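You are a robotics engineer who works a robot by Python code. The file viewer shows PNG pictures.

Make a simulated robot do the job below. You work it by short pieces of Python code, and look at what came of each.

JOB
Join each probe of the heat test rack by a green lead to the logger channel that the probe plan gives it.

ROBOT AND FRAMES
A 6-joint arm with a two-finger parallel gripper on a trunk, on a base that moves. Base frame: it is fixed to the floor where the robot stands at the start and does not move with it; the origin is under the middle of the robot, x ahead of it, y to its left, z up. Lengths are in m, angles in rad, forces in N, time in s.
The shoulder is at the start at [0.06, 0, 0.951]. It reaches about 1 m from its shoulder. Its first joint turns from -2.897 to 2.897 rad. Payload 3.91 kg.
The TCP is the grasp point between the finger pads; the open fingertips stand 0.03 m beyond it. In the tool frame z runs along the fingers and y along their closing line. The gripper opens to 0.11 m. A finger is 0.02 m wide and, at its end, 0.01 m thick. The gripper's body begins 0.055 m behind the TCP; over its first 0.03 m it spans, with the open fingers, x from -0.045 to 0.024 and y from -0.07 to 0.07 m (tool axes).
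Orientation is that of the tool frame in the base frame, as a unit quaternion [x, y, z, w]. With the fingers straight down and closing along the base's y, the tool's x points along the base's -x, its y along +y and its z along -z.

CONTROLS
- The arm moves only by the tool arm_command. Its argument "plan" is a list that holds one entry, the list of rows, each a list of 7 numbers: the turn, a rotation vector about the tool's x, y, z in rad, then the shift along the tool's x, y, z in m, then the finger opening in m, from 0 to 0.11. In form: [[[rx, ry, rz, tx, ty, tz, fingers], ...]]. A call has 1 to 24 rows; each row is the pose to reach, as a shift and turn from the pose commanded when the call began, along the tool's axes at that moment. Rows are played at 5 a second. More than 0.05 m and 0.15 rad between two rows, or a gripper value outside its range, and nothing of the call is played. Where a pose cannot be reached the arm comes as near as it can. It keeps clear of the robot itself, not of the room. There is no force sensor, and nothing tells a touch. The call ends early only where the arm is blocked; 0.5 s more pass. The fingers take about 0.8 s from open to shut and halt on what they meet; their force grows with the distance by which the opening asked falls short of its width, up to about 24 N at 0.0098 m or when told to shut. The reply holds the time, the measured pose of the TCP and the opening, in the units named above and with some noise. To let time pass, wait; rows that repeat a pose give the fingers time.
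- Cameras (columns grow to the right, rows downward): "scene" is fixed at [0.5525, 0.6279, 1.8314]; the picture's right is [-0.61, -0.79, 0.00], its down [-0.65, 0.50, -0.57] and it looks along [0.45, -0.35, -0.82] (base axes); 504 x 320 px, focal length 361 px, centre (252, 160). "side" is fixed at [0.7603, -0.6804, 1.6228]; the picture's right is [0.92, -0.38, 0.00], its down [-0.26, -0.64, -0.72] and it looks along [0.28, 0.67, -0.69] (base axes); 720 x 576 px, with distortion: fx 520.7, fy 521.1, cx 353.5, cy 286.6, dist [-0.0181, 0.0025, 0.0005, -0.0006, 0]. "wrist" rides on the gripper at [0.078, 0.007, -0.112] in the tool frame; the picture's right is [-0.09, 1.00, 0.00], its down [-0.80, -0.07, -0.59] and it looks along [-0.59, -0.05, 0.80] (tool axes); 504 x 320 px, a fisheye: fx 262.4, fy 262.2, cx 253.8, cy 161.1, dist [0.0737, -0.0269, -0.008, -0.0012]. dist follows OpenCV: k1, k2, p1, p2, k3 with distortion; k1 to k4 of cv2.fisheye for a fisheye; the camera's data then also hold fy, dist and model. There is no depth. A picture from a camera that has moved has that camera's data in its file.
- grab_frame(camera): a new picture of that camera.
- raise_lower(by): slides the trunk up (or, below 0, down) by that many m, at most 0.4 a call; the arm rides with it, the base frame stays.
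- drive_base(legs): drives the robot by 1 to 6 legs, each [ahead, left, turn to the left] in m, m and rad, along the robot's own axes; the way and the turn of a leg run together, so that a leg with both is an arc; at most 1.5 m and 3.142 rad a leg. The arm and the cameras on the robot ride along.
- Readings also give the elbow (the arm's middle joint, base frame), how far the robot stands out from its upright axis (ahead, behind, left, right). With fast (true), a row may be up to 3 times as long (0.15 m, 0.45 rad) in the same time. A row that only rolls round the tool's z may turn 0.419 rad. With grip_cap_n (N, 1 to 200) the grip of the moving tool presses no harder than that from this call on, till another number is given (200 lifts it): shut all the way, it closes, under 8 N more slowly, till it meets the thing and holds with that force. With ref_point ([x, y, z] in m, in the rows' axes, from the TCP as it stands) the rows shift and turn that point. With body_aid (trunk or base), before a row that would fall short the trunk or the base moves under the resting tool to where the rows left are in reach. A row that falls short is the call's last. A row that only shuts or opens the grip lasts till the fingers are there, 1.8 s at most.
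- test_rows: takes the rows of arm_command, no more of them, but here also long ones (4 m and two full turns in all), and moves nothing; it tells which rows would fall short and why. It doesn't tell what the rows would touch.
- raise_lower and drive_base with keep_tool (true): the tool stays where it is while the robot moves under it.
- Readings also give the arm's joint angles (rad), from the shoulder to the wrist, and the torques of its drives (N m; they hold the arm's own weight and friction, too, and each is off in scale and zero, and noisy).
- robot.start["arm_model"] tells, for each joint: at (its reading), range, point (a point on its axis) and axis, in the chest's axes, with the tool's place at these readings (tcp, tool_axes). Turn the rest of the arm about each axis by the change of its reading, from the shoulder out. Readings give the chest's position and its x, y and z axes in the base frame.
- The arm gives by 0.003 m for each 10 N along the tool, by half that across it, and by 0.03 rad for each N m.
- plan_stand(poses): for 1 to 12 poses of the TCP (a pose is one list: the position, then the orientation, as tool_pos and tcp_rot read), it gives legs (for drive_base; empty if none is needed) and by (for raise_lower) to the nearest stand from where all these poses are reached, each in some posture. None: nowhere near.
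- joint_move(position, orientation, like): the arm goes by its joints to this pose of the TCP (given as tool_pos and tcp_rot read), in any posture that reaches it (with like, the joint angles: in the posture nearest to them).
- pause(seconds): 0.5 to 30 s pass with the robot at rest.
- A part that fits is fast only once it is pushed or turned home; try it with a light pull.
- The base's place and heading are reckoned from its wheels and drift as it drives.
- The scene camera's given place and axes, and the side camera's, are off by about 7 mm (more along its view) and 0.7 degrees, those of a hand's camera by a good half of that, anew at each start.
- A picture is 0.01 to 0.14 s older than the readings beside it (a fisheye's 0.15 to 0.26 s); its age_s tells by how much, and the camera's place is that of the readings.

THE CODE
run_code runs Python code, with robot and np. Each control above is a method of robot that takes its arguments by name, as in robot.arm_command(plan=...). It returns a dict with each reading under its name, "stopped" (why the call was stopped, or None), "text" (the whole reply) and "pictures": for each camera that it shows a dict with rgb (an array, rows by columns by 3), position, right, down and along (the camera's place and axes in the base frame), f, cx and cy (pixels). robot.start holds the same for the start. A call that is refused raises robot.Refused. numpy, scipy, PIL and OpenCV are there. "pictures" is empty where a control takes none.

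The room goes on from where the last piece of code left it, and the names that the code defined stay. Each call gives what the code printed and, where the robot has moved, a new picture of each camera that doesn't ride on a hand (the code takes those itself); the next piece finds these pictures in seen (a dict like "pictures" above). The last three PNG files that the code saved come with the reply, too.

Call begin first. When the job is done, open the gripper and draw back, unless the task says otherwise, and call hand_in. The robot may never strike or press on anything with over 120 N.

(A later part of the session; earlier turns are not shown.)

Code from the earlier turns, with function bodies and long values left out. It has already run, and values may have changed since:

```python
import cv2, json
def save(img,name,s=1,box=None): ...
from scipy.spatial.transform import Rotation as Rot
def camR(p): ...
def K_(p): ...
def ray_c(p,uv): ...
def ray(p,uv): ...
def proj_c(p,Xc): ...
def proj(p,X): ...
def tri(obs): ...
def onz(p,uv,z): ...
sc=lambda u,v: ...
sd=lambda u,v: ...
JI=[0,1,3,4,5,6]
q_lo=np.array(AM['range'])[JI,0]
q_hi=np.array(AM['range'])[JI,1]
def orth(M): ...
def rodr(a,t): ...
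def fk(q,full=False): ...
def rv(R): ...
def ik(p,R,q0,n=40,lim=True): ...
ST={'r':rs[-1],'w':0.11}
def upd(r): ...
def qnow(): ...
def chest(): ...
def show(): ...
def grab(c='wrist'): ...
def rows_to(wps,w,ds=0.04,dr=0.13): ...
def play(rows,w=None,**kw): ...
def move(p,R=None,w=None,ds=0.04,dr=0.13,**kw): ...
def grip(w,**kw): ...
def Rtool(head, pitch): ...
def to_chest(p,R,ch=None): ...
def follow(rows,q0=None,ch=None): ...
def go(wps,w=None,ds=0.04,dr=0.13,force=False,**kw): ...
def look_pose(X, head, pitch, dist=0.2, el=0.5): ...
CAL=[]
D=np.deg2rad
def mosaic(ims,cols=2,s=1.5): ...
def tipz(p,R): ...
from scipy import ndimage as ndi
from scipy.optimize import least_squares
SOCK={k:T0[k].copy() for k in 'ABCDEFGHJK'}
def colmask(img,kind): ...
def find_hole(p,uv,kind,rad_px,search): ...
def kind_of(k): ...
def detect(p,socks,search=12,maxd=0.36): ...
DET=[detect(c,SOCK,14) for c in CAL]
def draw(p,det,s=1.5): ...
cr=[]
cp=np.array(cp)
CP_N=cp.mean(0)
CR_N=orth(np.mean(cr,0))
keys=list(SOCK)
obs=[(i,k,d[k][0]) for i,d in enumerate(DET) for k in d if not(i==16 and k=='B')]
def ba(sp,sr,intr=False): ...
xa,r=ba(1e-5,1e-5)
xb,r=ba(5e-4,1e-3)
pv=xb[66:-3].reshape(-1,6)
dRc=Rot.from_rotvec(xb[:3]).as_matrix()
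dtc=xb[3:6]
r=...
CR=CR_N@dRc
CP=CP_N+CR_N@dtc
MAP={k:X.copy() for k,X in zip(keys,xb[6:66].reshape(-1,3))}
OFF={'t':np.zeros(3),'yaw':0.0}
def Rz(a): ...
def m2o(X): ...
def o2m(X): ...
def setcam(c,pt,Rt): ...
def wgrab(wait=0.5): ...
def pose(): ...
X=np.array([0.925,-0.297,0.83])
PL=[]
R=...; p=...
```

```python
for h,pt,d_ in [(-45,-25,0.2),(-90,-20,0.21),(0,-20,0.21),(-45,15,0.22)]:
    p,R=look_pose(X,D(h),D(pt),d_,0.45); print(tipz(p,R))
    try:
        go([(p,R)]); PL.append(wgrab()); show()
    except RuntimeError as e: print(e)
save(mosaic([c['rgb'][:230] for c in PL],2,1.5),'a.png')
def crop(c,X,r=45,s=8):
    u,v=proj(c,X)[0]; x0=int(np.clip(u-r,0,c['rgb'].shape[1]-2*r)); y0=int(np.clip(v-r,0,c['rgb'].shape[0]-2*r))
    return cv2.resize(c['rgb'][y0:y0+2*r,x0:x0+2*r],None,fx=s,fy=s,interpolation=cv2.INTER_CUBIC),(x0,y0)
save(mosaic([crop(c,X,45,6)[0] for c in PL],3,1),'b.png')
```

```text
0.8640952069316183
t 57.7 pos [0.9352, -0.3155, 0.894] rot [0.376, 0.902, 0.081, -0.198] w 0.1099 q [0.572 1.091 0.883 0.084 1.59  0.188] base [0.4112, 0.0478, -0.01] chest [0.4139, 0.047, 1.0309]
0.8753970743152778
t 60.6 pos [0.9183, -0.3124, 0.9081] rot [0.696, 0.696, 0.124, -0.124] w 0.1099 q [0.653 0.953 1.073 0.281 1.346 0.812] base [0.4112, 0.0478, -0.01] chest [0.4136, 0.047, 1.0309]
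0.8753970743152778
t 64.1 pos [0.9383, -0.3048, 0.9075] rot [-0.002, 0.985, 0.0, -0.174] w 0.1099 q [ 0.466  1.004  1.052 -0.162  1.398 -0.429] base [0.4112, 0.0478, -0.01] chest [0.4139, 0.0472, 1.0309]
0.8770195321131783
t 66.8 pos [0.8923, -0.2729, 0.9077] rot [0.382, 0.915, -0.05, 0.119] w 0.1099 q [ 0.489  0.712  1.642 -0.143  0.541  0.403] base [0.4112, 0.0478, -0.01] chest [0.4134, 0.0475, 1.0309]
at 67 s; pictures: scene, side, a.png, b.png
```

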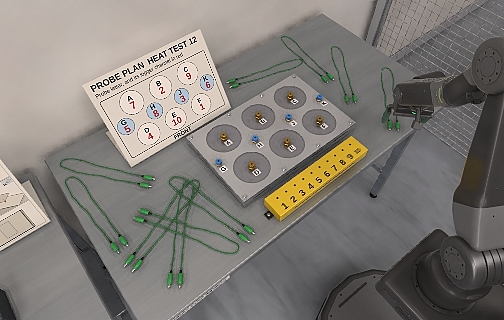

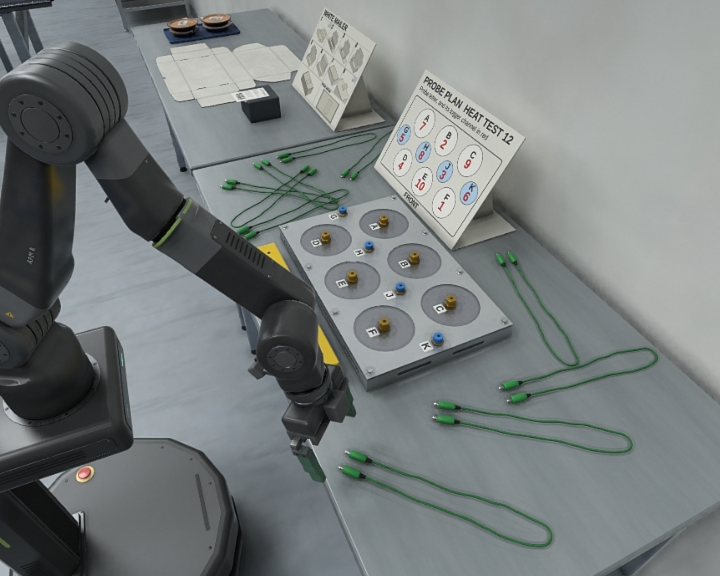

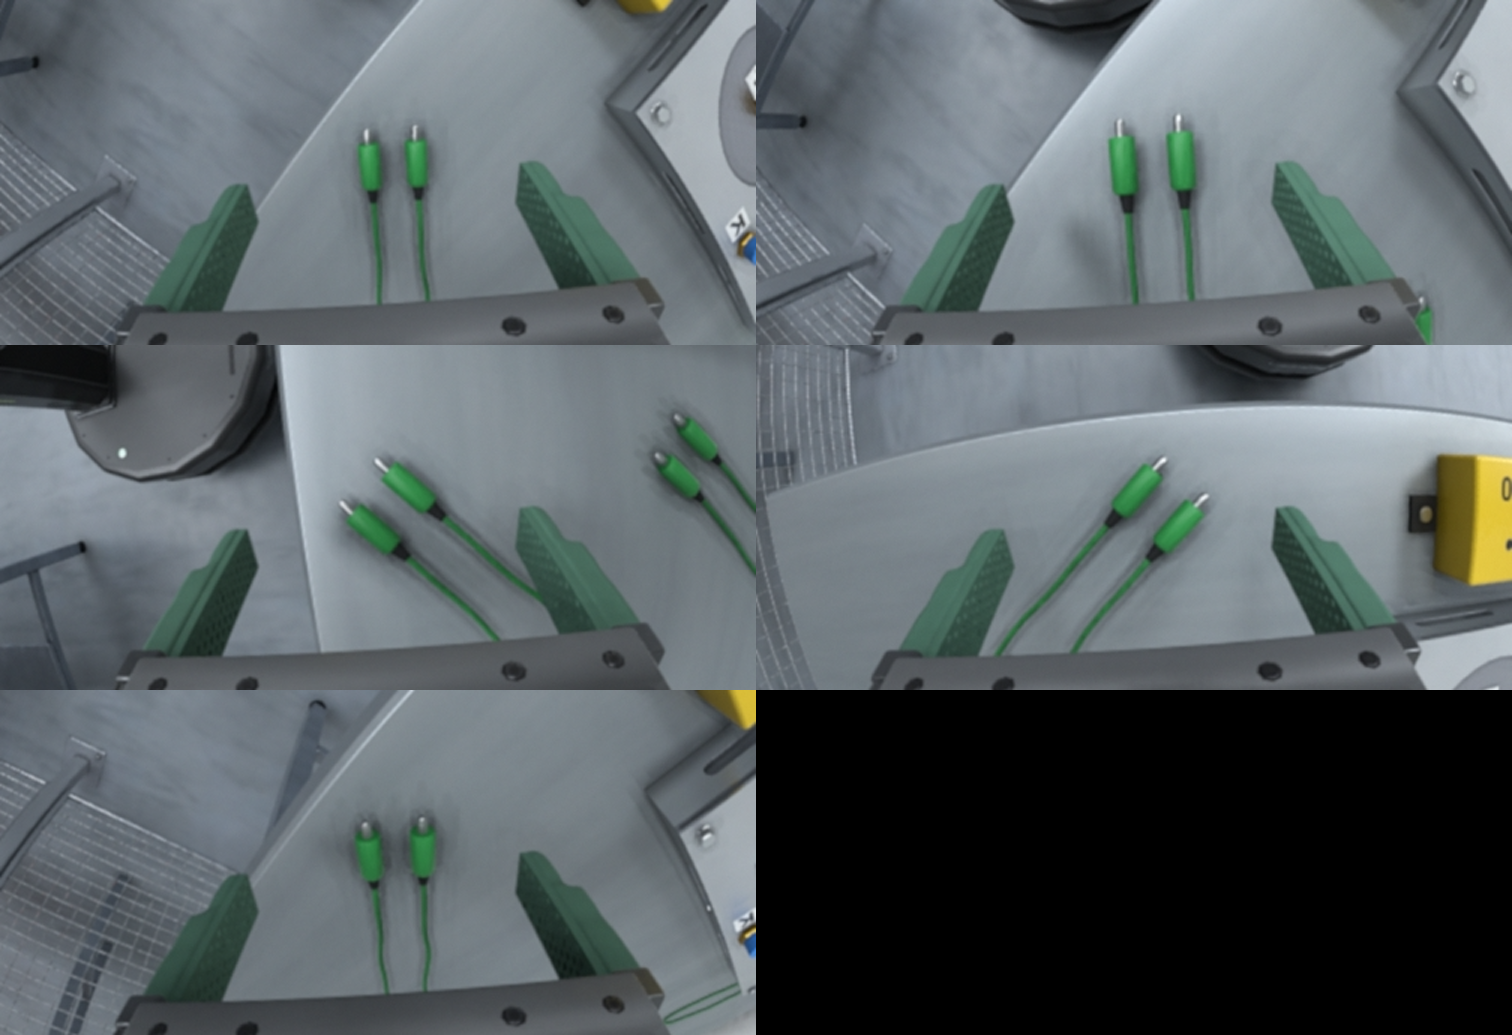

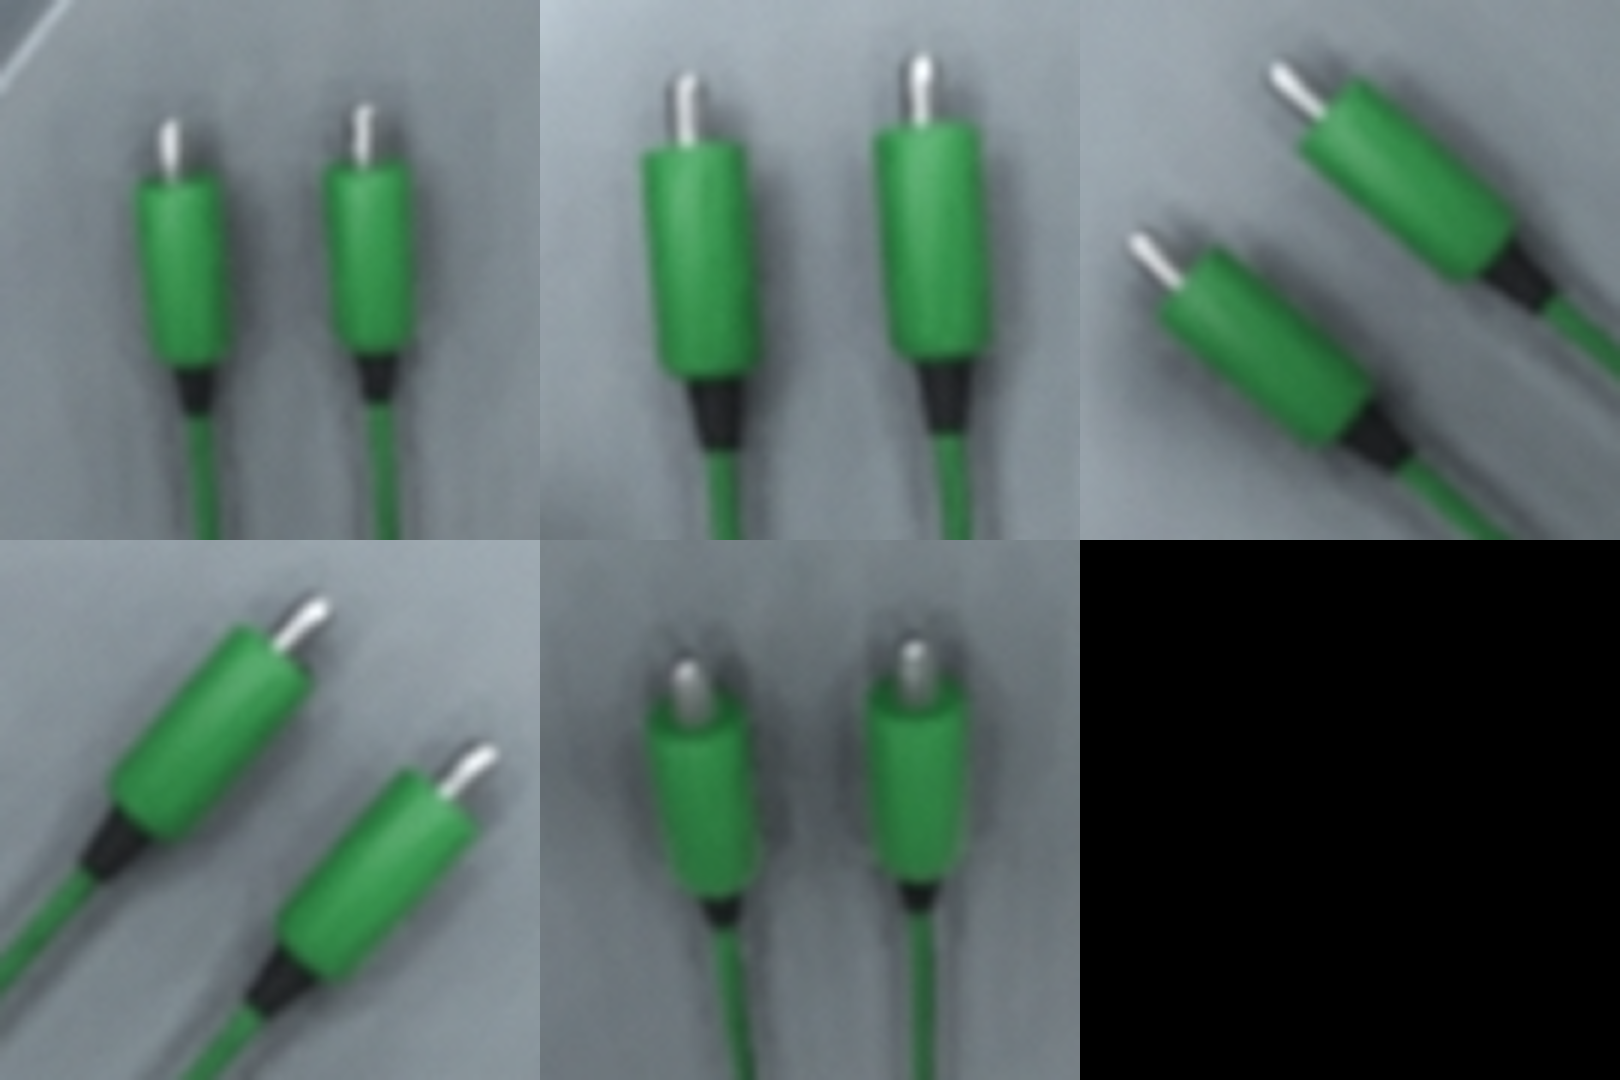

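```python
def greenness(img):
    f=img.astype(np.float32); return f[...,1]-(f[...,0]+f[...,2])/2
def samp(im,uv): return ndi.map_coordinates(im,[uv[...,1],uv[...,0]],order=1,mode='nearest')
def cyl_sil(c,C,a,L,r,ns=9,ne=7):
    # 3D silhouette points of a cylinder with centre C, axis a (to the pin); tags: 0,1 sides, 2 front, 3 back
    o=c['position']; v=o-C; vp=v-(v@a)*a; d=np.linalg.norm(vp); e1=vp/d; e2=np.cross(a,e1); ph=np.arccos(r/d)
    P_=[];T=[];N=[]
    for s,tg in((1,0),(-1,1)):
        for t in np.linspace(-0.42,0.42,ns):
            n=np.cos(ph)*e1+s*np.sin(ph)*e2; P_.append(C+a*t*L+r*n); T.append(tg); N.append(a)
    for sg,tg in((1,2),(-1,3)):
        E=C+sg*a*L/2; vis=((o-E)@(sg*a))>0
        for th in np.r_[np.linspace(-0.95,-0.62,2),np.linspace(0.62,0.95,2)] if (tg==3 or vis) else np.linspace(-0.9,0.9,ne):
            n=(-1 if vis else 1)*np.cos(th)*e1+np.sin(th)*e2; P_.append(E+r*n); T.append(tg); N.append(np.cross(a,n))
    return np.array(P_),np.array(T),np.array(N)
def edge_meas(c,C,a,L,r,rng=3.0):
    P_,T,Tn=cyl_sil(c,C,a,L,r); uv=proj(c,P_); t=proj(c,P_+1e-4*Tn)-uv; t/=np.linalg.norm(t,axis=1)[:,None]; n=np.c_[-t[:,1],t[:,0]]
    cu=proj(c,C)[0]; n*=np.sign(((uv-cu)*n).sum(1))[:,None]
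    if 'g' not in c: c['g']=greenness(c['rgb'])
    s=np.arange(-rng-3,rng+3.01,0.125); prof=samp(c['g'],uv[:,None,:]+n[:,None,:]*s[None,:,None])
    prof=ndi.gaussian_filter1d(prof,4,axis=1); g=-np.gradient(prof,axis=1)*8; g[:,np.abs(s)>rng]=0; i=g.argmax(1); out=[];ok=[]
    for j in range(len(uv)):
        a0=max(0,i[j]-14);a1=min(len(s)-1,i[j]+14); w=np.clip(g[j,a0:a1+1]-0.4*g[j,i[j]],0,None)
        out.append((w*s[a0:a1+1]).sum()/max(w.sum(),1e-9)); ok.append(g[j,i[j]]>5)
    return uv+n*np.array(out)[:,None],n,np.array(ok),T
def axis_of(yaw,el): return np.array([np.cos(yaw)*np.cos(el),np.sin(yaw)*np.cos(el),np.sin(el)])
def fit_cyl(cs,x0,free,iters=4,rng0=4,prior=None):
    # x: Cx,Cy,Cz,yaw,el,L,r
    x=np.array(x0,float); free=np.array(free)
    for it in range(iters):
        M=[edge_meas(c,x[:3],axis_of(x[3],x[4]),x[5],x[6],rng0 if it<2 else 2) for c in cs]
        def res(z):
            y=x.copy(); y[free]=z; out=[]
            for c,(m,n,ok,T) in zip(cs,M):
                P_,T2,_=cyl_sil(c,y[:3],axis_of(y[3],y[4]),y[5],y[6])
                if len(P_)!=len(m): out.append(np.zeros(ok.sum())); continue
                out.append((((proj(c,P_)-m)*n).sum(1))[ok])
            return np.concatenate(out)
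        s=least_squares(res,x[free],loss='soft_l1',f_scale=0.3,x_scale=np.array([1e-3,1e-3,1e-3,.05,.05,1e-3,1e-3])[free]); x[free]=s.x
    return x,np.sqrt((s.fun**2).mean()),len(s.fun)
c=PL[1]
for uvf,uvb in [(((1121-756)/1.5,135/1.5),((1125-756)/1.5,195/1.5)),(((1179-756)/1.5,129/1.5),((1183-756)/1.5,190/1.5))]:
    F=onz(c,uvf,0.831);B=onz(c,uvb,0.831); d=F-B
    x0=[*(F+B)/2,np.arctan2(d[1],d[0]),0,0.03,0.0065]
    x,e,n=fit_cyl(PL,x0,range(7),5); print(np.round(x,5),e,n)
    for c_ in PL:
        print('   ',*fit_cyl([c_],x,[0,1,3,5,6],2))
```

```text
[ 0.9126 -0.3052  0.83    2.339   0.2049  0.0269  0.0063] 0.5096093829780021 130
    [ 0.9128 -0.3054  0.83    2.342   0.2049  0.0269  0.0063] 0.14330633756228658 26
    [ 0.9124 -0.3046  0.83    2.3392  0.2049  0.0273  0.0063] 0.1139235873021509 26
    [ 0.9124 -0.3057  0.83    2.326   0.2049  0.0271  0.0064] 0.11412672548813765 26
    [ 0.9135 -0.3053  0.83    2.3592  0.2049  0.0272  0.0063] 0.10930403122421281 26
    [ 0.8112 -0.8169  0.83    6.7071  0.2049 -0.4297  0.0232] 0.0 6
[ 0.9334 -0.2845  0.8291  2.3669  0.1744  0.0271  0.0063] 0.5199168651766768 130
    [ 0.9336 -0.2848  0.8291  2.3649  0.1744  0.027   0.0063] 0.15002781807802784 26
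    [ 0.9331 -0.2838  0.8291  2.3682  0.1744  0.0276  0.0063] 0.10237652127980838 26
    [ 0.9331 -0.285   0.8291  2.3602  0.1744  0.0273  0.0063] 0.10463264242703982 26
    [ 0.9342 -0.2845  0.8291  2.3828  0.1744  0.0273  0.0064] 0.10213926252369737 26
    [ 0.9319 -0.2833  0.8291  2.3659  0.1744  0.0298  0.0064] 0.11130880346485078 26
at 67 s; pictures: none, as the robot has not moved
```

```python
xs=[]
for x0 in ([0.9126,-0.3052,0.83,2.339,0,0.027,0.0063],[0.9334,-0.2845,0.83,2.3669,0,0.027,0.0063]):
    x,e,n=fit_cyl(PL[:4],x0,range(7),5); print(np.round(x,5),e,n)
    x2,e,n=fit_cyl(PL,x0,[0,1,2,3,5,6],5); print(np.round(x2,5),e,n); xs.append(x2)
def overlay(c,items,X,r=40,s=9):
    im,(x0,y0)=crop(c,X,r,s); im=im.copy()
    for pts,col in items:
        for uv in proj(c,pts): cv2.circle(im,(int(round((uv[0]-x0+.5)*s-.5)),int(round((uv[1]-y0+.5)*s-.5))),2,col,-1)
    return im
def plug_items(c,x):
    a=axis_of(x[3],x[4]); return [(cyl_sil(c,x[:3],a,x[5],x[6])[0],(255,0,0)),(np.array([x[:3]+a*t for t in (x[5]/2,x[5]/2+0.01,-x[5]/2,-x[5]/2-0.01)]),(255,255,0))]
save(mosaic([overlay(c,plug_items(c,xs[0])+plug_items(c,xs[1]),X+[0,0,0],42,6) for c in PL],3,1),'b.png')
offs=[crop(c,X,45,6)[1] for c in PL]
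def cv_(i,u,v): return (PL[i],((u-540*(i%3)+.5)/6-.5+offs[i][0],(v-540*(i//3)+.5)/6-.5+offs[i][1]))
for nm,o in {'bootA':[(0,199,416),(1,722,449),(2,1404,460),(3,94,870),(4,722,927)],'bootB':[(0,379,401),(1,949,433),(2,1546,302),(3,259,1008),(4,919,909)],'tipA':[(0,174,118),(1,688,72),(2,1133,234),(3,328,600),(4,688,660)],'tipB':[(0,367,103),(1,921,53),(2,1274,63),(3,494,747),(4,915,641)]}.items():
    print(nm,*tri([cv_(*a) for a in o]))
```

```text
[ 0.911  -0.303   0.8324  2.7687 -1.4723  0.0251  0.0067] 0.6198102100406233 93
[ 0.9125 -0.3053  0.8284  2.353   0.      0.028   0.0064] 0.5242655502587519 139
[ 0.9572 -0.2989  0.7189  2.1107 -1.2785  0.0384  0.0092] 0.34055864952239967 33
[ 0.9334 -0.2844  0.8283  2.3545  0.      0.028   0.0064] 0.5257327641409253 139
bootA [ 0.9301 -0.3224  0.8296] [np.float64(0.0007009137225931717), np.float64(0.0007882063274904553), np.float64(0.0002605363418289048), np.float64(0.0005671525102943633), np.float64(0.0007942847662847092)]
bootB [ 0.9509 -0.3018  0.829 ] [np.float64(0.0004628347586958846), np.float64(0.0005638841264802994), np.float64(0.000722148515966832), np.float64(0.0007154640164688379), np.float64(0.0005234747760460019)]
tipA [ 0.8962 -0.2883  0.8282] [np.float64(0.00027319497316973494), np.float64(0.0007362108425483787), np.float64(0.000735152757730168), np.float64(0.0008305871737586087), np.float64(0.00045467473978431586)]
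tipB [ 0.9171 -0.2674  0.8281] [np.float64(0.0003451972964979771), np.float64(0.0006405427520037983), np.float64(0.000599902798597446), np.float64(0.0008804587902816805), np.float64(0.0005889047022850157)]
at 67 s; pictures: b.png
```

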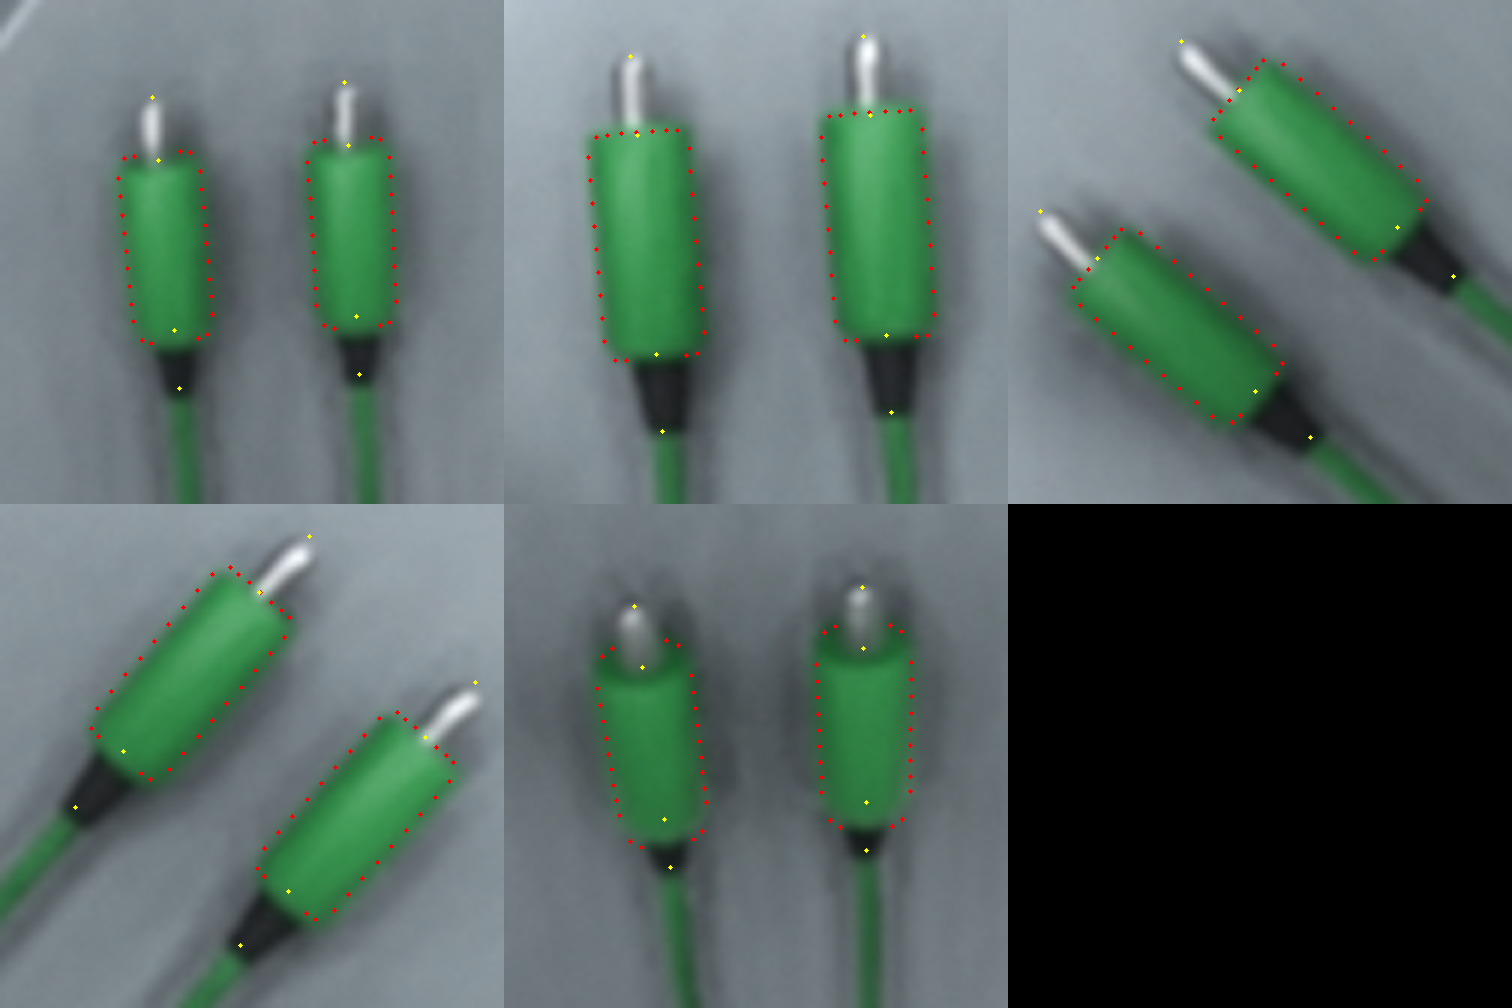

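```python
def cyl_sil(c,C,a,L,r,ns=9):
    o=c['position']; v=o-C; vp=v-(v@a)*a; d=np.linalg.norm(vp); e1=vp/d; e2=np.cross(a,e1); ph=np.arccos(r/d)
    P_=[];T=[];N=[]
    for s,tg in((1,0),(-1,1)):
        for t in np.linspace(-0.3,0.42,ns):
            n=np.cos(ph)*e1+s*np.sin(ph)*e2; P_.append(C+a*t*L+r*n); T.append(tg); N.append(a)
    for sg,tg in((1,2),(-1,3)):
        E=C+sg*a*L/2; vis=((o-E)@(sg*a))>0
        for th in ([-0.85,-0.7,-0.55,0.55,0.7,0.85] if tg==2 else [-0.6,-0.35,-0.12,0.12,0.35,0.6]):
            n=(-1 if vis else 1)*np.cos(th)*e1+np.sin(th)*e2; P_.append(E+r*n); T.append(tg); N.append(np.cross(a,n))
    return np.array(P_),np.array(T),np.array(N)
ZP=0.8285; PLEN=0.028; PRAD=0.0064
def base_now(): return np.array(ST['r']['robot x, y, heading'])
def chest_at(bx,by,bh,cz): return np.array([bx+0.002,by,cz]),Rz(bh)
def ik_best(p,R,ch,seeds=None):
    pc,Rc=to_chest(p,R,ch); j1=-np.arctan2(pc[1],pc[0]-0.058); best=None
    for j5 in (0,0.9,-0.9):
      for j7 in (0,1.8,-1.8):
        q,e=ik(pc,Rc,[j1,0.8,1.2,j5,1.1,j7],30)
        if e<2e-4:
            m=min((q-q_lo).min(),(q_hi-q).min())
            if q[4]>0 and abs(q[3])<2.2: return q,m
            if best is None: best=(q,m)
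    return best
ALPHA=D(37)  # lean of the tool from vertical at insertion
def pick_pose(C,yaw,al=None,clear=0.0012,along=0.0):
    al=ALPHA if al is None else al
    R=Rtool(yaw-np.pi,al-np.pi/2); a=axis_of(yaw,0)
    corner=np.array([-0.01,0,0.03])   # lowest corner of the finger
    hgt=PRAD-clear  # plug axis above that corner
    # contact chord of the pad along the plug axis, centred on the plug
    mid=(hgt*np.tan(al)-hgt/np.tan(al))/2
    cw=np.array(C)+a*(along-mid)-np.array([0,0,hgt])
    return cw-R@corner,R
for nm,C,yw in [('1a',xs[0][:3],xs[0][3]),('1b',xs[1][:3],xs[1][3])]:
    p,R=pick_pose(C,yw); print(nm,p,R.T@(C-p))
    for bx in (0.41,0.5,0.56):
        for by in (-0.2,-0.1,0.05):
            print(bx,by,[ (None if s is None else (np.round(s[0],2).tolist(),round(s[1],2))) for s in [ik_best(p+[0,0,dz],R,chest_at(bx,by,0,1.12)) for dz in (0,0.05)]])
for z in (0.78,0.82,0.85): print(z,onz(seen['side'],[(133,442),(112,327),(131,452)],z))
p,R=pose(); go([(p+[0,0,0.06],R)]); grip(0.013); c1=wgrab(); grip(0.0); c0=wgrab(); show()
ims=[]
for c,w_ in ((c1,0.0065),(c0,0)):
    p,R=c['tool']; pts=np.array([[x,y,z] for x in(-.01,.01) for y in(-w_-0.01,-w_,w_,w_+0.01) for z in (0.03,0.02,0.01,0)])@R.T+p
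    ims.append(overlay(c,[(pts,(255,0,0))],p+R@[0,0,0.02],45,8))
save(mosaic(ims,2,1),'a.png')
```

```text
1a [ 0.9241 -0.3169  0.8492] [-0.0067  0.      0.0257]
0.41 -0.2 [([0.29, 1.32, 1.02, 0.39, 1.66, 0.35], np.float64(0.35)), ([0.29, 1.23, 1.05, 0.4, 1.71, 0.38], np.float64(0.29))]
0.41 -0.1 [([0.43, 1.39, 0.84, 0.29, 1.8, 0.29], np.float64(0.21)), ([0.43, 1.3, 0.88, 0.29, 1.84, 0.3], np.float64(0.16))]
0.41 0.05 [None, None]
0.5 -0.2 [([0.34, 1.23, 1.32, 0.36, 1.47, 0.25], np.float64(0.53)), ([0.34, 1.12, 1.36, 0.36, 1.54, 0.27], np.float64(0.47))]
0.5 -0.1 [([0.5, 1.29, 1.16, 0.23, 1.6, 0.19], np.float64(0.4)), ([0.5, 1.19, 1.2, 0.23, 1.66, 0.2], np.float64(0.35))]
0.5 0.05 [([0.69, 1.43, 0.77, 0.08, 1.86, 0.08], np.float64(0.14)), ([0.69, 1.34, 0.81, 0.08, 1.91, 0.08], np.float64(0.1))]
0.56 -0.2 [([0.38, 1.19, 1.49, 0.33, 1.35, 0.18], np.float64(0.65)), ([0.38, 1.08, 1.54, 0.33, 1.42, 0.21], np.float64(0.58))]
0.56 -0.1 [([0.55, 1.24, 1.34, 0.19, 1.48, 0.13], np.float64(0.52)), ([0.55, 1.13, 1.38, 0.19, 1.55, 0.14], np.float64(0.46))]
0.56 0.05 [([0.75, 1.36, 0.97, 0.03, 1.74, 0.03], np.float64(0.27)), ([0.75, 1.27, 1.01, 0.03, 1.79, 0.03], np.float64(0.22))]
1b [ 0.945  -0.296   0.8491] [-0.0067 -0.      0.0257]
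0.41 -0.2 [([0.25, 1.34, 0.96, 0.42, 1.68, 0.4], np.float64(0.32)), ([0.25, 1.24, 1.0, 0.43, 1.73, 0.42], np.float64(0.27))]
0.41 -0.1 [([0.39, 1.4, 0.8, 0.32, 1.81, 0.33], np.float64(0.19)), ([0.39, 1.31, 0.84, 0.32, 1.86, 0.34], np.float64(0.15))]
0.41 0.05 [None, None]
0.5 -0.2 [([0.29, 1.24, 1.28, 0.39, 1.49, 0.28], np.float64(0.51)), ([0.29, 1.14, 1.32, 0.39, 1.55, 0.31], np.float64(0.45))]
0.5 -0.1 [([0.45, 1.29, 1.13, 0.27, 1.62, 0.22], np.float64(0.39)), ([0.45, 1.19, 1.17, 0.27, 1.67, 0.24], np.float64(0.33))]
0.5 0.05 [([0.65, 1.43, 0.76, 0.11, 1.87, 0.12], np.float64(0.14)), ([0.65, 1.34, 0.81, 0.11, 1.91, 0.12], np.float64(0.09))]
0.56 -0.2 [([0.32, 1.2, 1.46, 0.37, 1.37, 0.22], np.float64(0.63)), ([0.32, 1.08, 1.5, 0.37, 1.44, 0.24], np.float64(0.57))]
0.56 -0.1 [([0.5, 1.24, 1.32, 0.23, 1.49, 0.16], np.float64(0.51)), ([0.5, 1.13, 1.35, 0.23, 1.56, 0.17], np.float64(0.45))]
0.56 0.05 [([0.71, 1.36, 0.97, 0.06, 1.74, 0.06], np.float64(0.27)), ([0.71, 1.27, 1.01, 0.06, 1.79, 0.06], np.float64(0.22))]
0.78 [[ 0.5794 -0.085   0.78  ]
 [ 0.5646  0.2199  0.78  ]
 [ 0.5741 -0.1039  0.78  ]]
0.82 [[ 0.5879 -0.1133  0.82  ]
 [ 0.5739  0.1771  0.82  ]
 [ 0.5829 -0.1313  0.82  ]]
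0.85 [[ 0.5944 -0.1344  0.85  ]
 [ 0.5809  0.1451  0.85  ]
 [ 0.5896 -0.1518  0.85  ]]
t 71.0 pos [0.8913, -0.273, 0.9675] rot [0.381, 0.915, -0.05, 0.12] w 0.0 q [ 0.487  0.604  1.599 -0.115  0.689  0.368] base [0.4112, 0.0478, -0.01] chest [0.4133, 0.0476, 1.0309]
at 71 s; pictures: scene, side, a.png
```

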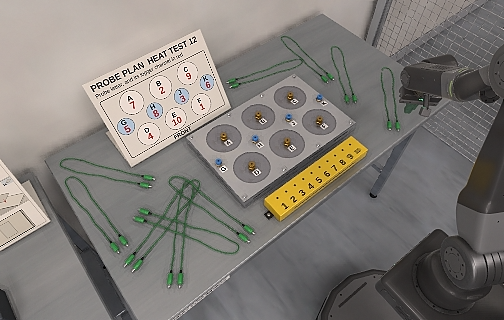

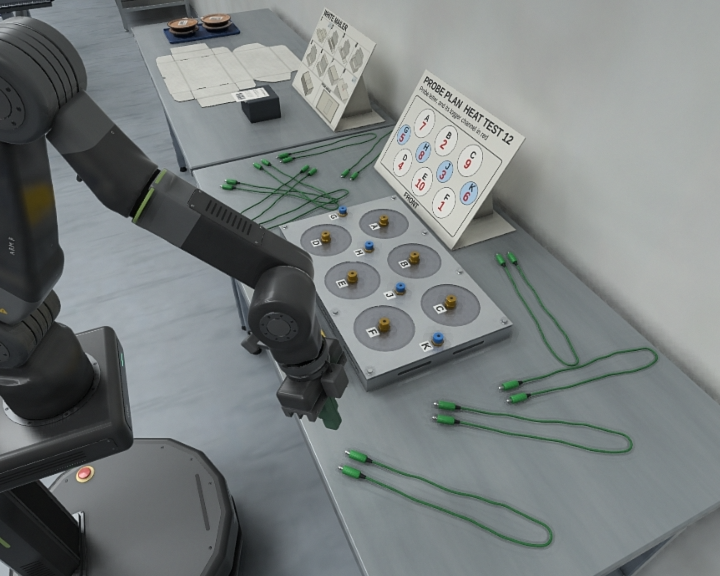

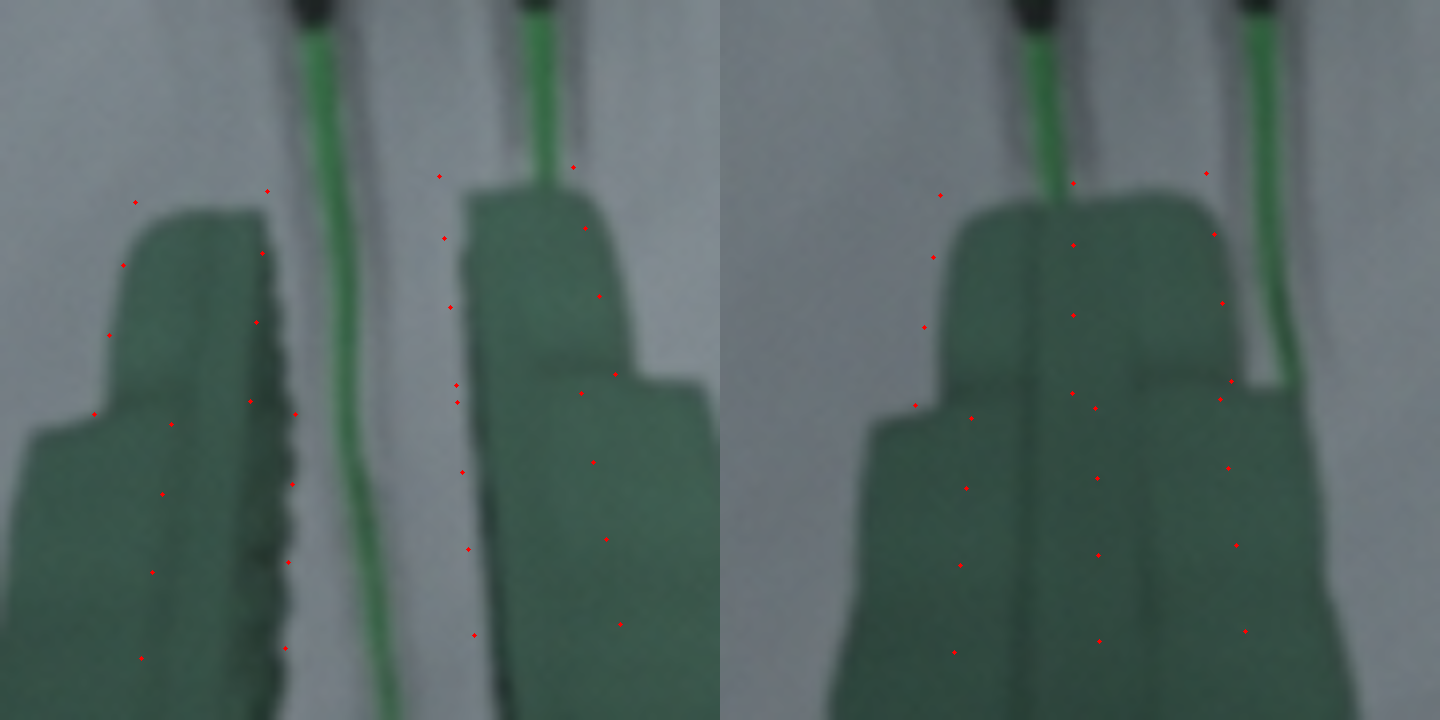

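```python
def hp_of(R):
    y=R[:,1]; h=np.arctan2(-y[0],y[1]); f=np.array([np.cos(h),np.sin(h),0]); return h,np.arctan2(R[:,2]@f,-R[2,2])
def wrap(a): return (a+np.pi)%(2*np.pi)-np.pi
def path_hp(p1,R1,p0=None,R0=None,ref=np.zeros(3),long=False,ds=0.035,dr=0.12):
    if p0 is None: p0,R0=pose()
    h0,t0=hp_of(R0); h1,t1=hp_of(R1); dh=wrap(h1-h0)
    if long: dh-=2*np.pi*np.sign(dh)
    E0=rv(Rtool(h0,t0).T@R0); E1=rv(Rtool(h1,t1).T@R1); a=p0+R0@ref; b=p1+R1@ref
    n=max(1,int(np.ceil(max(np.linalg.norm(b-a)/ds,np.hypot(dh,t1-t0)/dr,np.linalg.norm(E1-E0)/dr)))); rows=[]
    for i in range(1,n+1):
        s=i/n; R=Rtool(h0+dh*s,t0+(t1-t0)*s)@Rot.from_rotvec(E0+(E1-E0)*s).as_matrix(); rows.append((a+(b-a)*s-R@ref,R))
    return rows
def goh(wps,w=None,ds=0.035,dr=0.12,long=False,dry=False,**kw):
    rows=[];p0,R0=pose()
    for p,R in wps:
        rows+=path_hp(np.array(p,float),R,p0,R0,long=long,ds=ds,dr=dr); p0,R0=rows[-1]
    Q,err,jump,marg=follow(rows)
    if dry: return Q,err,jump,marg
    if err>2e-3 or jump>0.6: raise RuntimeError(f'path not ok err {err:.4f} jump {jump:.2f} marg {marg:.2f} q {Q[-1]}')
    return play(rows,w,**kw)
def drive_to(x,y,h=0.0,keep=False):
    b=base_now(); d=Rz(b[2]).T@np.array([x-b[0],y-b[1],0]); kw={'keep_tool':True} if keep else {}
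    dh=wrap(h-b[2]); legs=[[float(d[0]),float(d[1]),0.0]]
    if abs(dh)>0.04: legs.append([0,0,float(dh)])
    r=upd(robot.drive_base(legs=legs,**kw)); return r
def trunk_to(z,keep=False):
    by=z-ST['r']['chest position'][2]; lo,hi=ST['r']['trunk travel left (down, up)']; by=float(np.clip(by,lo+0.002,hi-0.002))
    if abs(by)>0.004: upd(robot.raise_lower(by=by,**({'keep_tool':True} if keep else {})))
def fit_plug(c,C,yaw,z=None,rng=5):
    x,e,n=fit_cyl([c],[C[0],C[1],ZP if z is None else z,yaw,0,PLEN,PRAD],[0,1,3],4,rng); return x,e,n
trunk_to(1.12); drive_to(0.52,-0.08); show()
C=xs[1][:3].copy(); yw=xs[1][3]
p,R=pick_pose(C,yw,along=-0.0035)
goh([(p+[0,0,0.1],R),(p+[0,0,0.05],R)],w=0.05)
c=wgrab(); show()
x,e,n=fit_plug(c,C,yw,rng=7); print(x,e,n)
save(c['rgb'],'a.png',2); save(overlay(c,plug_items(c,x),x[:3],45,8),'b.png')
```

```text
t 74.5 pos [1.0017, -0.4, 1.0555] rot [0.382, 0.915, -0.05, 0.119] w 0.0 q [ 0.487  0.602  1.595 -0.113  0.696  0.367] base [0.5238, -0.0773, -0.016] chest [0.5248, -0.0774, 1.1177]
t 77.8 pos [0.948, -0.2973, 0.902] rot [0.342, 0.828, 0.17, -0.411] w 0.05 q [0.485 1.173 1.204 0.229 1.663 0.197] base [0.5239, -0.0774, -0.016] chest [0.5252, -0.0799, 1.1175]
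[ 0.9339 -0.2863  0.8285  2.3584  0.      0.028   0.0064] 0.5306696048005138 30
at 78 s; pictures: scene, side, a.png, b.png
```

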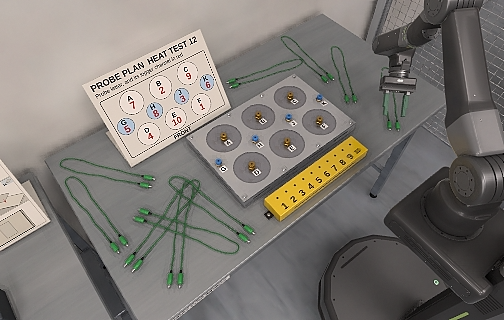

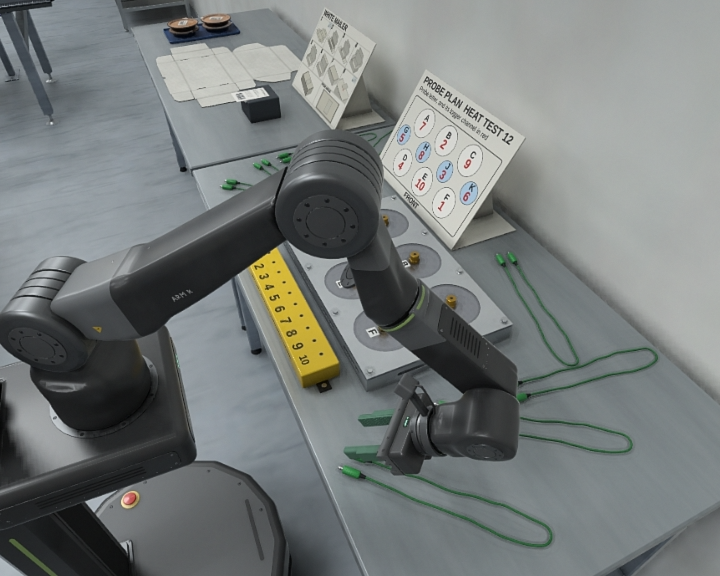

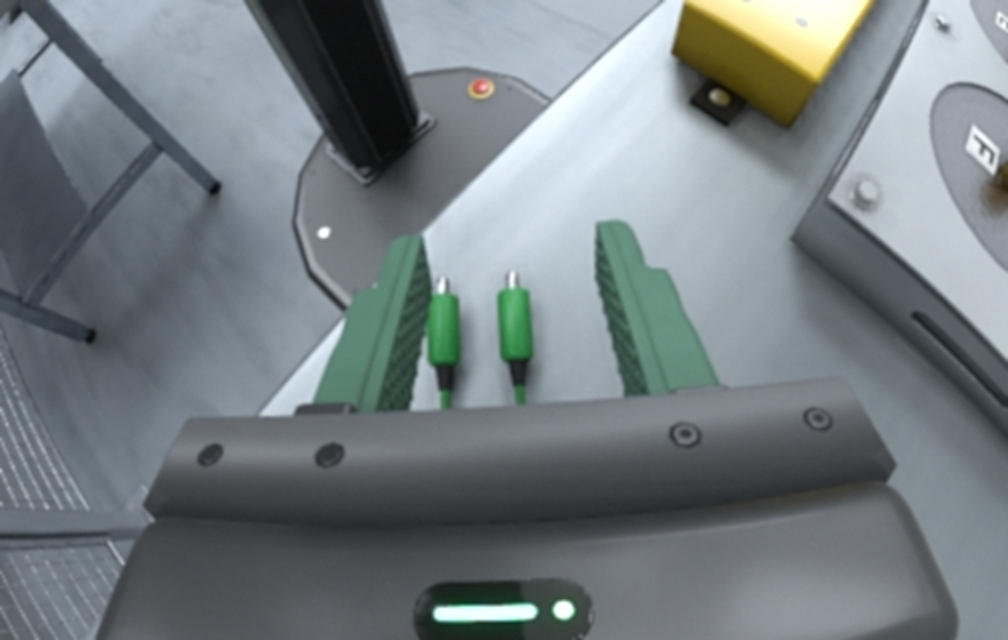

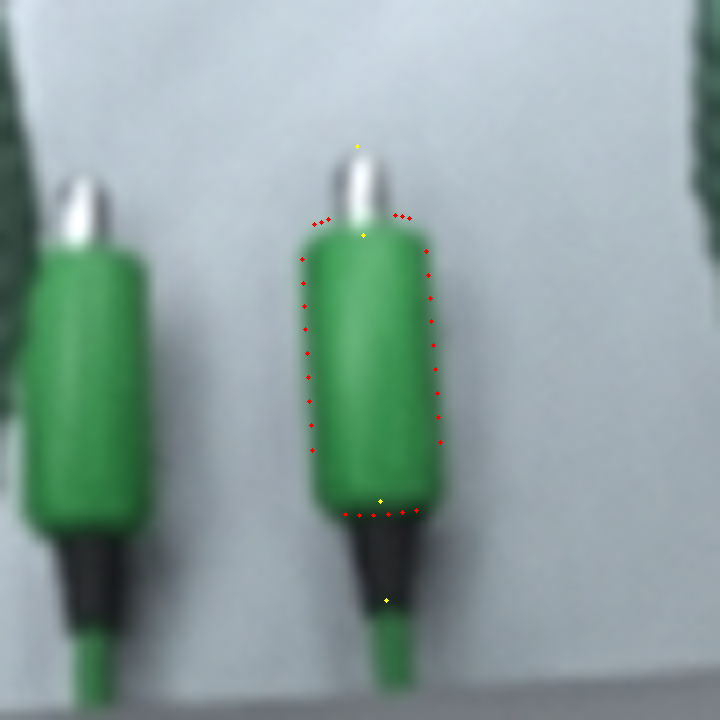

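```python
H=[c]
for dz in (0.025,0.008):
    p,R=pick_pose(x[:3],x[3],along=-0.0035)
    goh([(p+[0,0,dz],R)],w=0.022,ds=0.015)
    c=wgrab(); H.append(c); x,e,n=fit_plug(c,x[:3],x[3],rng=3); print(x,e,n, 'err',pose()[0]-p-[0,0,dz],rv(R.T@pose()[1]))
    print('  free',*fit_cyl([c],x,[0,1,3,5,6],2,2))
save(mosaic([overlay(c,plug_items(c,x),x[:3],45,8) for c in H[1:]],2,1),'b.png')
```

```text
[ 0.9339 -0.286   0.8285  2.3513  0.      0.028   0.0064] 0.6417528096900169 30 err [0.0014 0.0002 0.0005] [-0.0017 -0.0006  0.003 ]
  free [ 0.9342 -0.2863  0.8285  2.3527  0.      0.0259  0.0064] 0.17141082737860147 30
[ 0.9346 -0.2863  0.8285  2.3567  0.      0.028   0.0064] 0.7499872451821112 30 err [ 0.0001 -0.0008 -0.0013] [ 0.0021  0.0002 -0.0021]
  free [ 0.935  -0.2866  0.8285  2.3575  0.      0.0257  0.0063] 0.20643468307563032 30
at 81 s; pictures: scene, side, b.png
```

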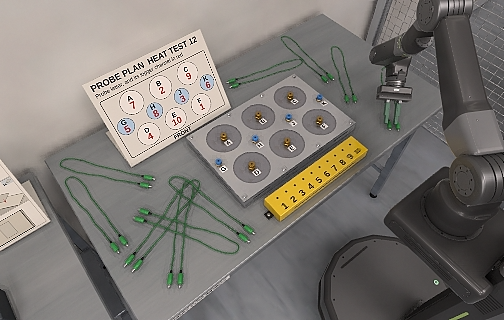

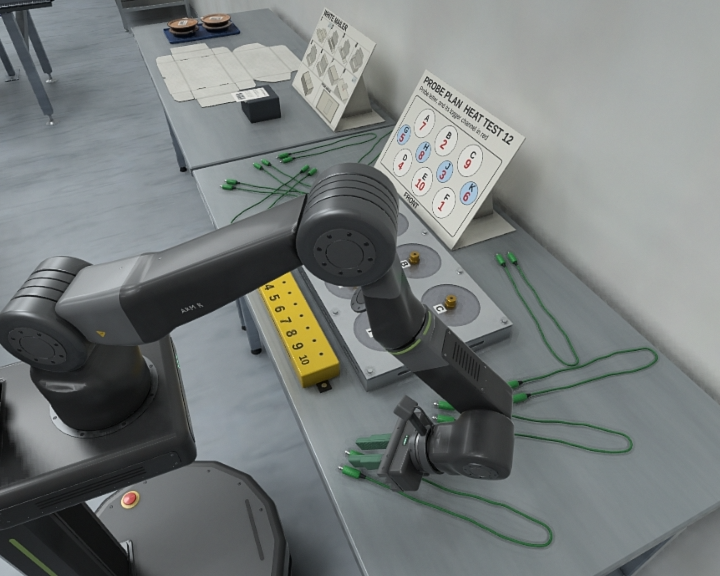

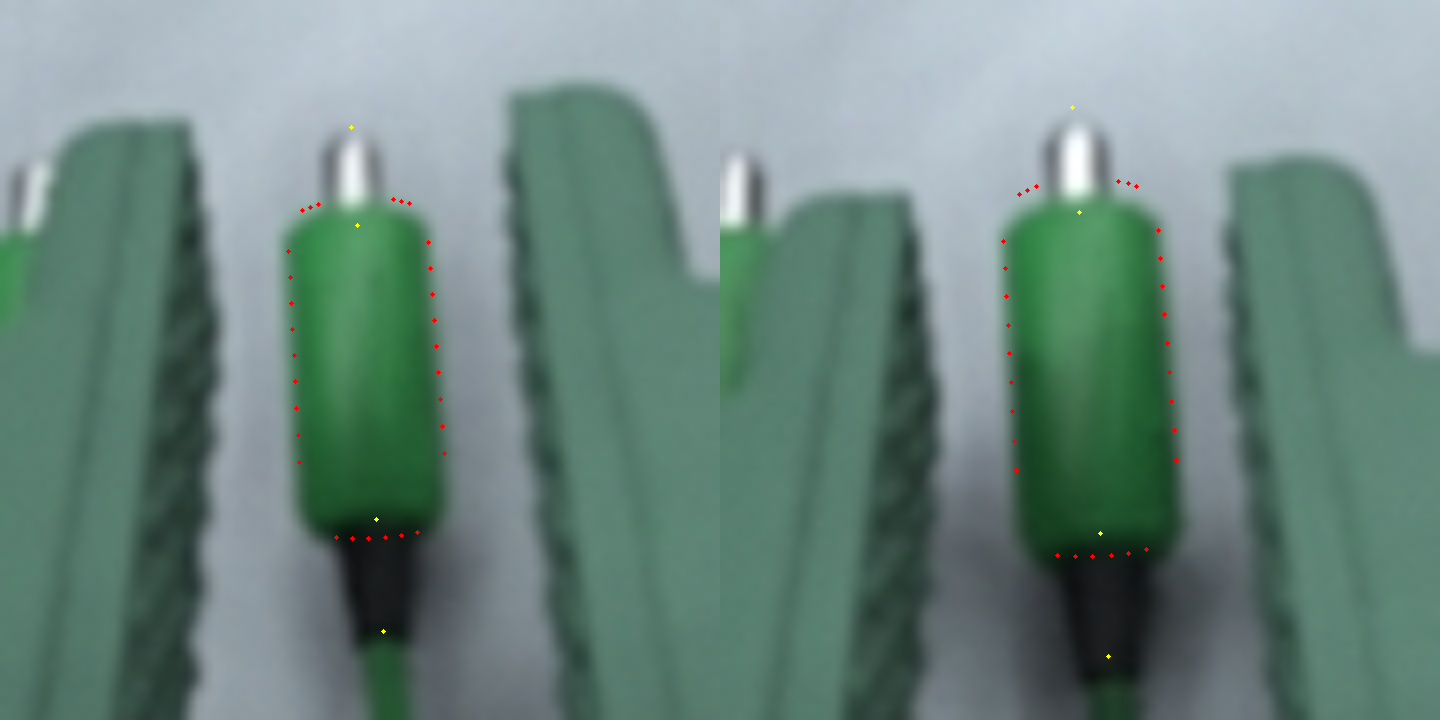

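```python
x=fit_cyl([c],x,[0,1,3,5,6],2,2)[0]
p,R=pick_pose(x[:3],x[3],along=-0.003)
goh([(p,R)],ds=0.005)
ca=wgrab(); print('err',pose()[0]-p,rv(R.T@pose()[1])); print(ST['r']['joint torques'])
xa_=fit_cyl([ca],x,[0,1,3,5,6],3,2); print(xa_)
grip(0.0); cb=wgrab(); show(); print(pose()[0]-p)
p1,R1=pose(); goh([(p1+[0,0,0.03],R1)],ds=0.01); cc=wgrab(); show()
def hand_crop(c,r=45,s=6):
    return cv2.resize(c['rgb'][140-r:140+r,257-r:257+r],None,fx=s,fy=s,interpolation=cv2.INTER_CUBIC)
save(mosaic([hand_crop(c) for c in (ca,cb,cc)],3,1),'b.png')
```

```text
err [-0.      0.0001 -0.0002] [-0.001   0.0011  0.0004]
[-0.2, -19.4, -0.36, -3.8, -0.58, 0.64, -0.04]
(array([ 0.9351, -0.2865,  0.8285,  2.3526,  0.    ,  0.0252,  0.0063]), np.float64(0.20583410430812416), 30)
t 83.0 pos [0.9483, -0.3006, 0.8477] rot [0.343, 0.826, 0.171, -0.413] w 0.0126 q [0.489 1.279 1.155 0.225 1.611 0.182] base [0.5239, -0.0774, -0.016] chest [0.5253, -0.0799, 1.1175]
[-0.0008 -0.0006 -0.0003]
t 84.7 pos [0.9482, -0.3028, 0.8778] rot [0.343, 0.826, 0.171, -0.413] w 0.0126 q [0.49  1.22  1.18  0.225 1.646 0.188] base [0.5239, -0.0774, -0.016] chest [0.5253, -0.0799, 1.1175]
at 85 s; pictures: scene, side, b.png
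```

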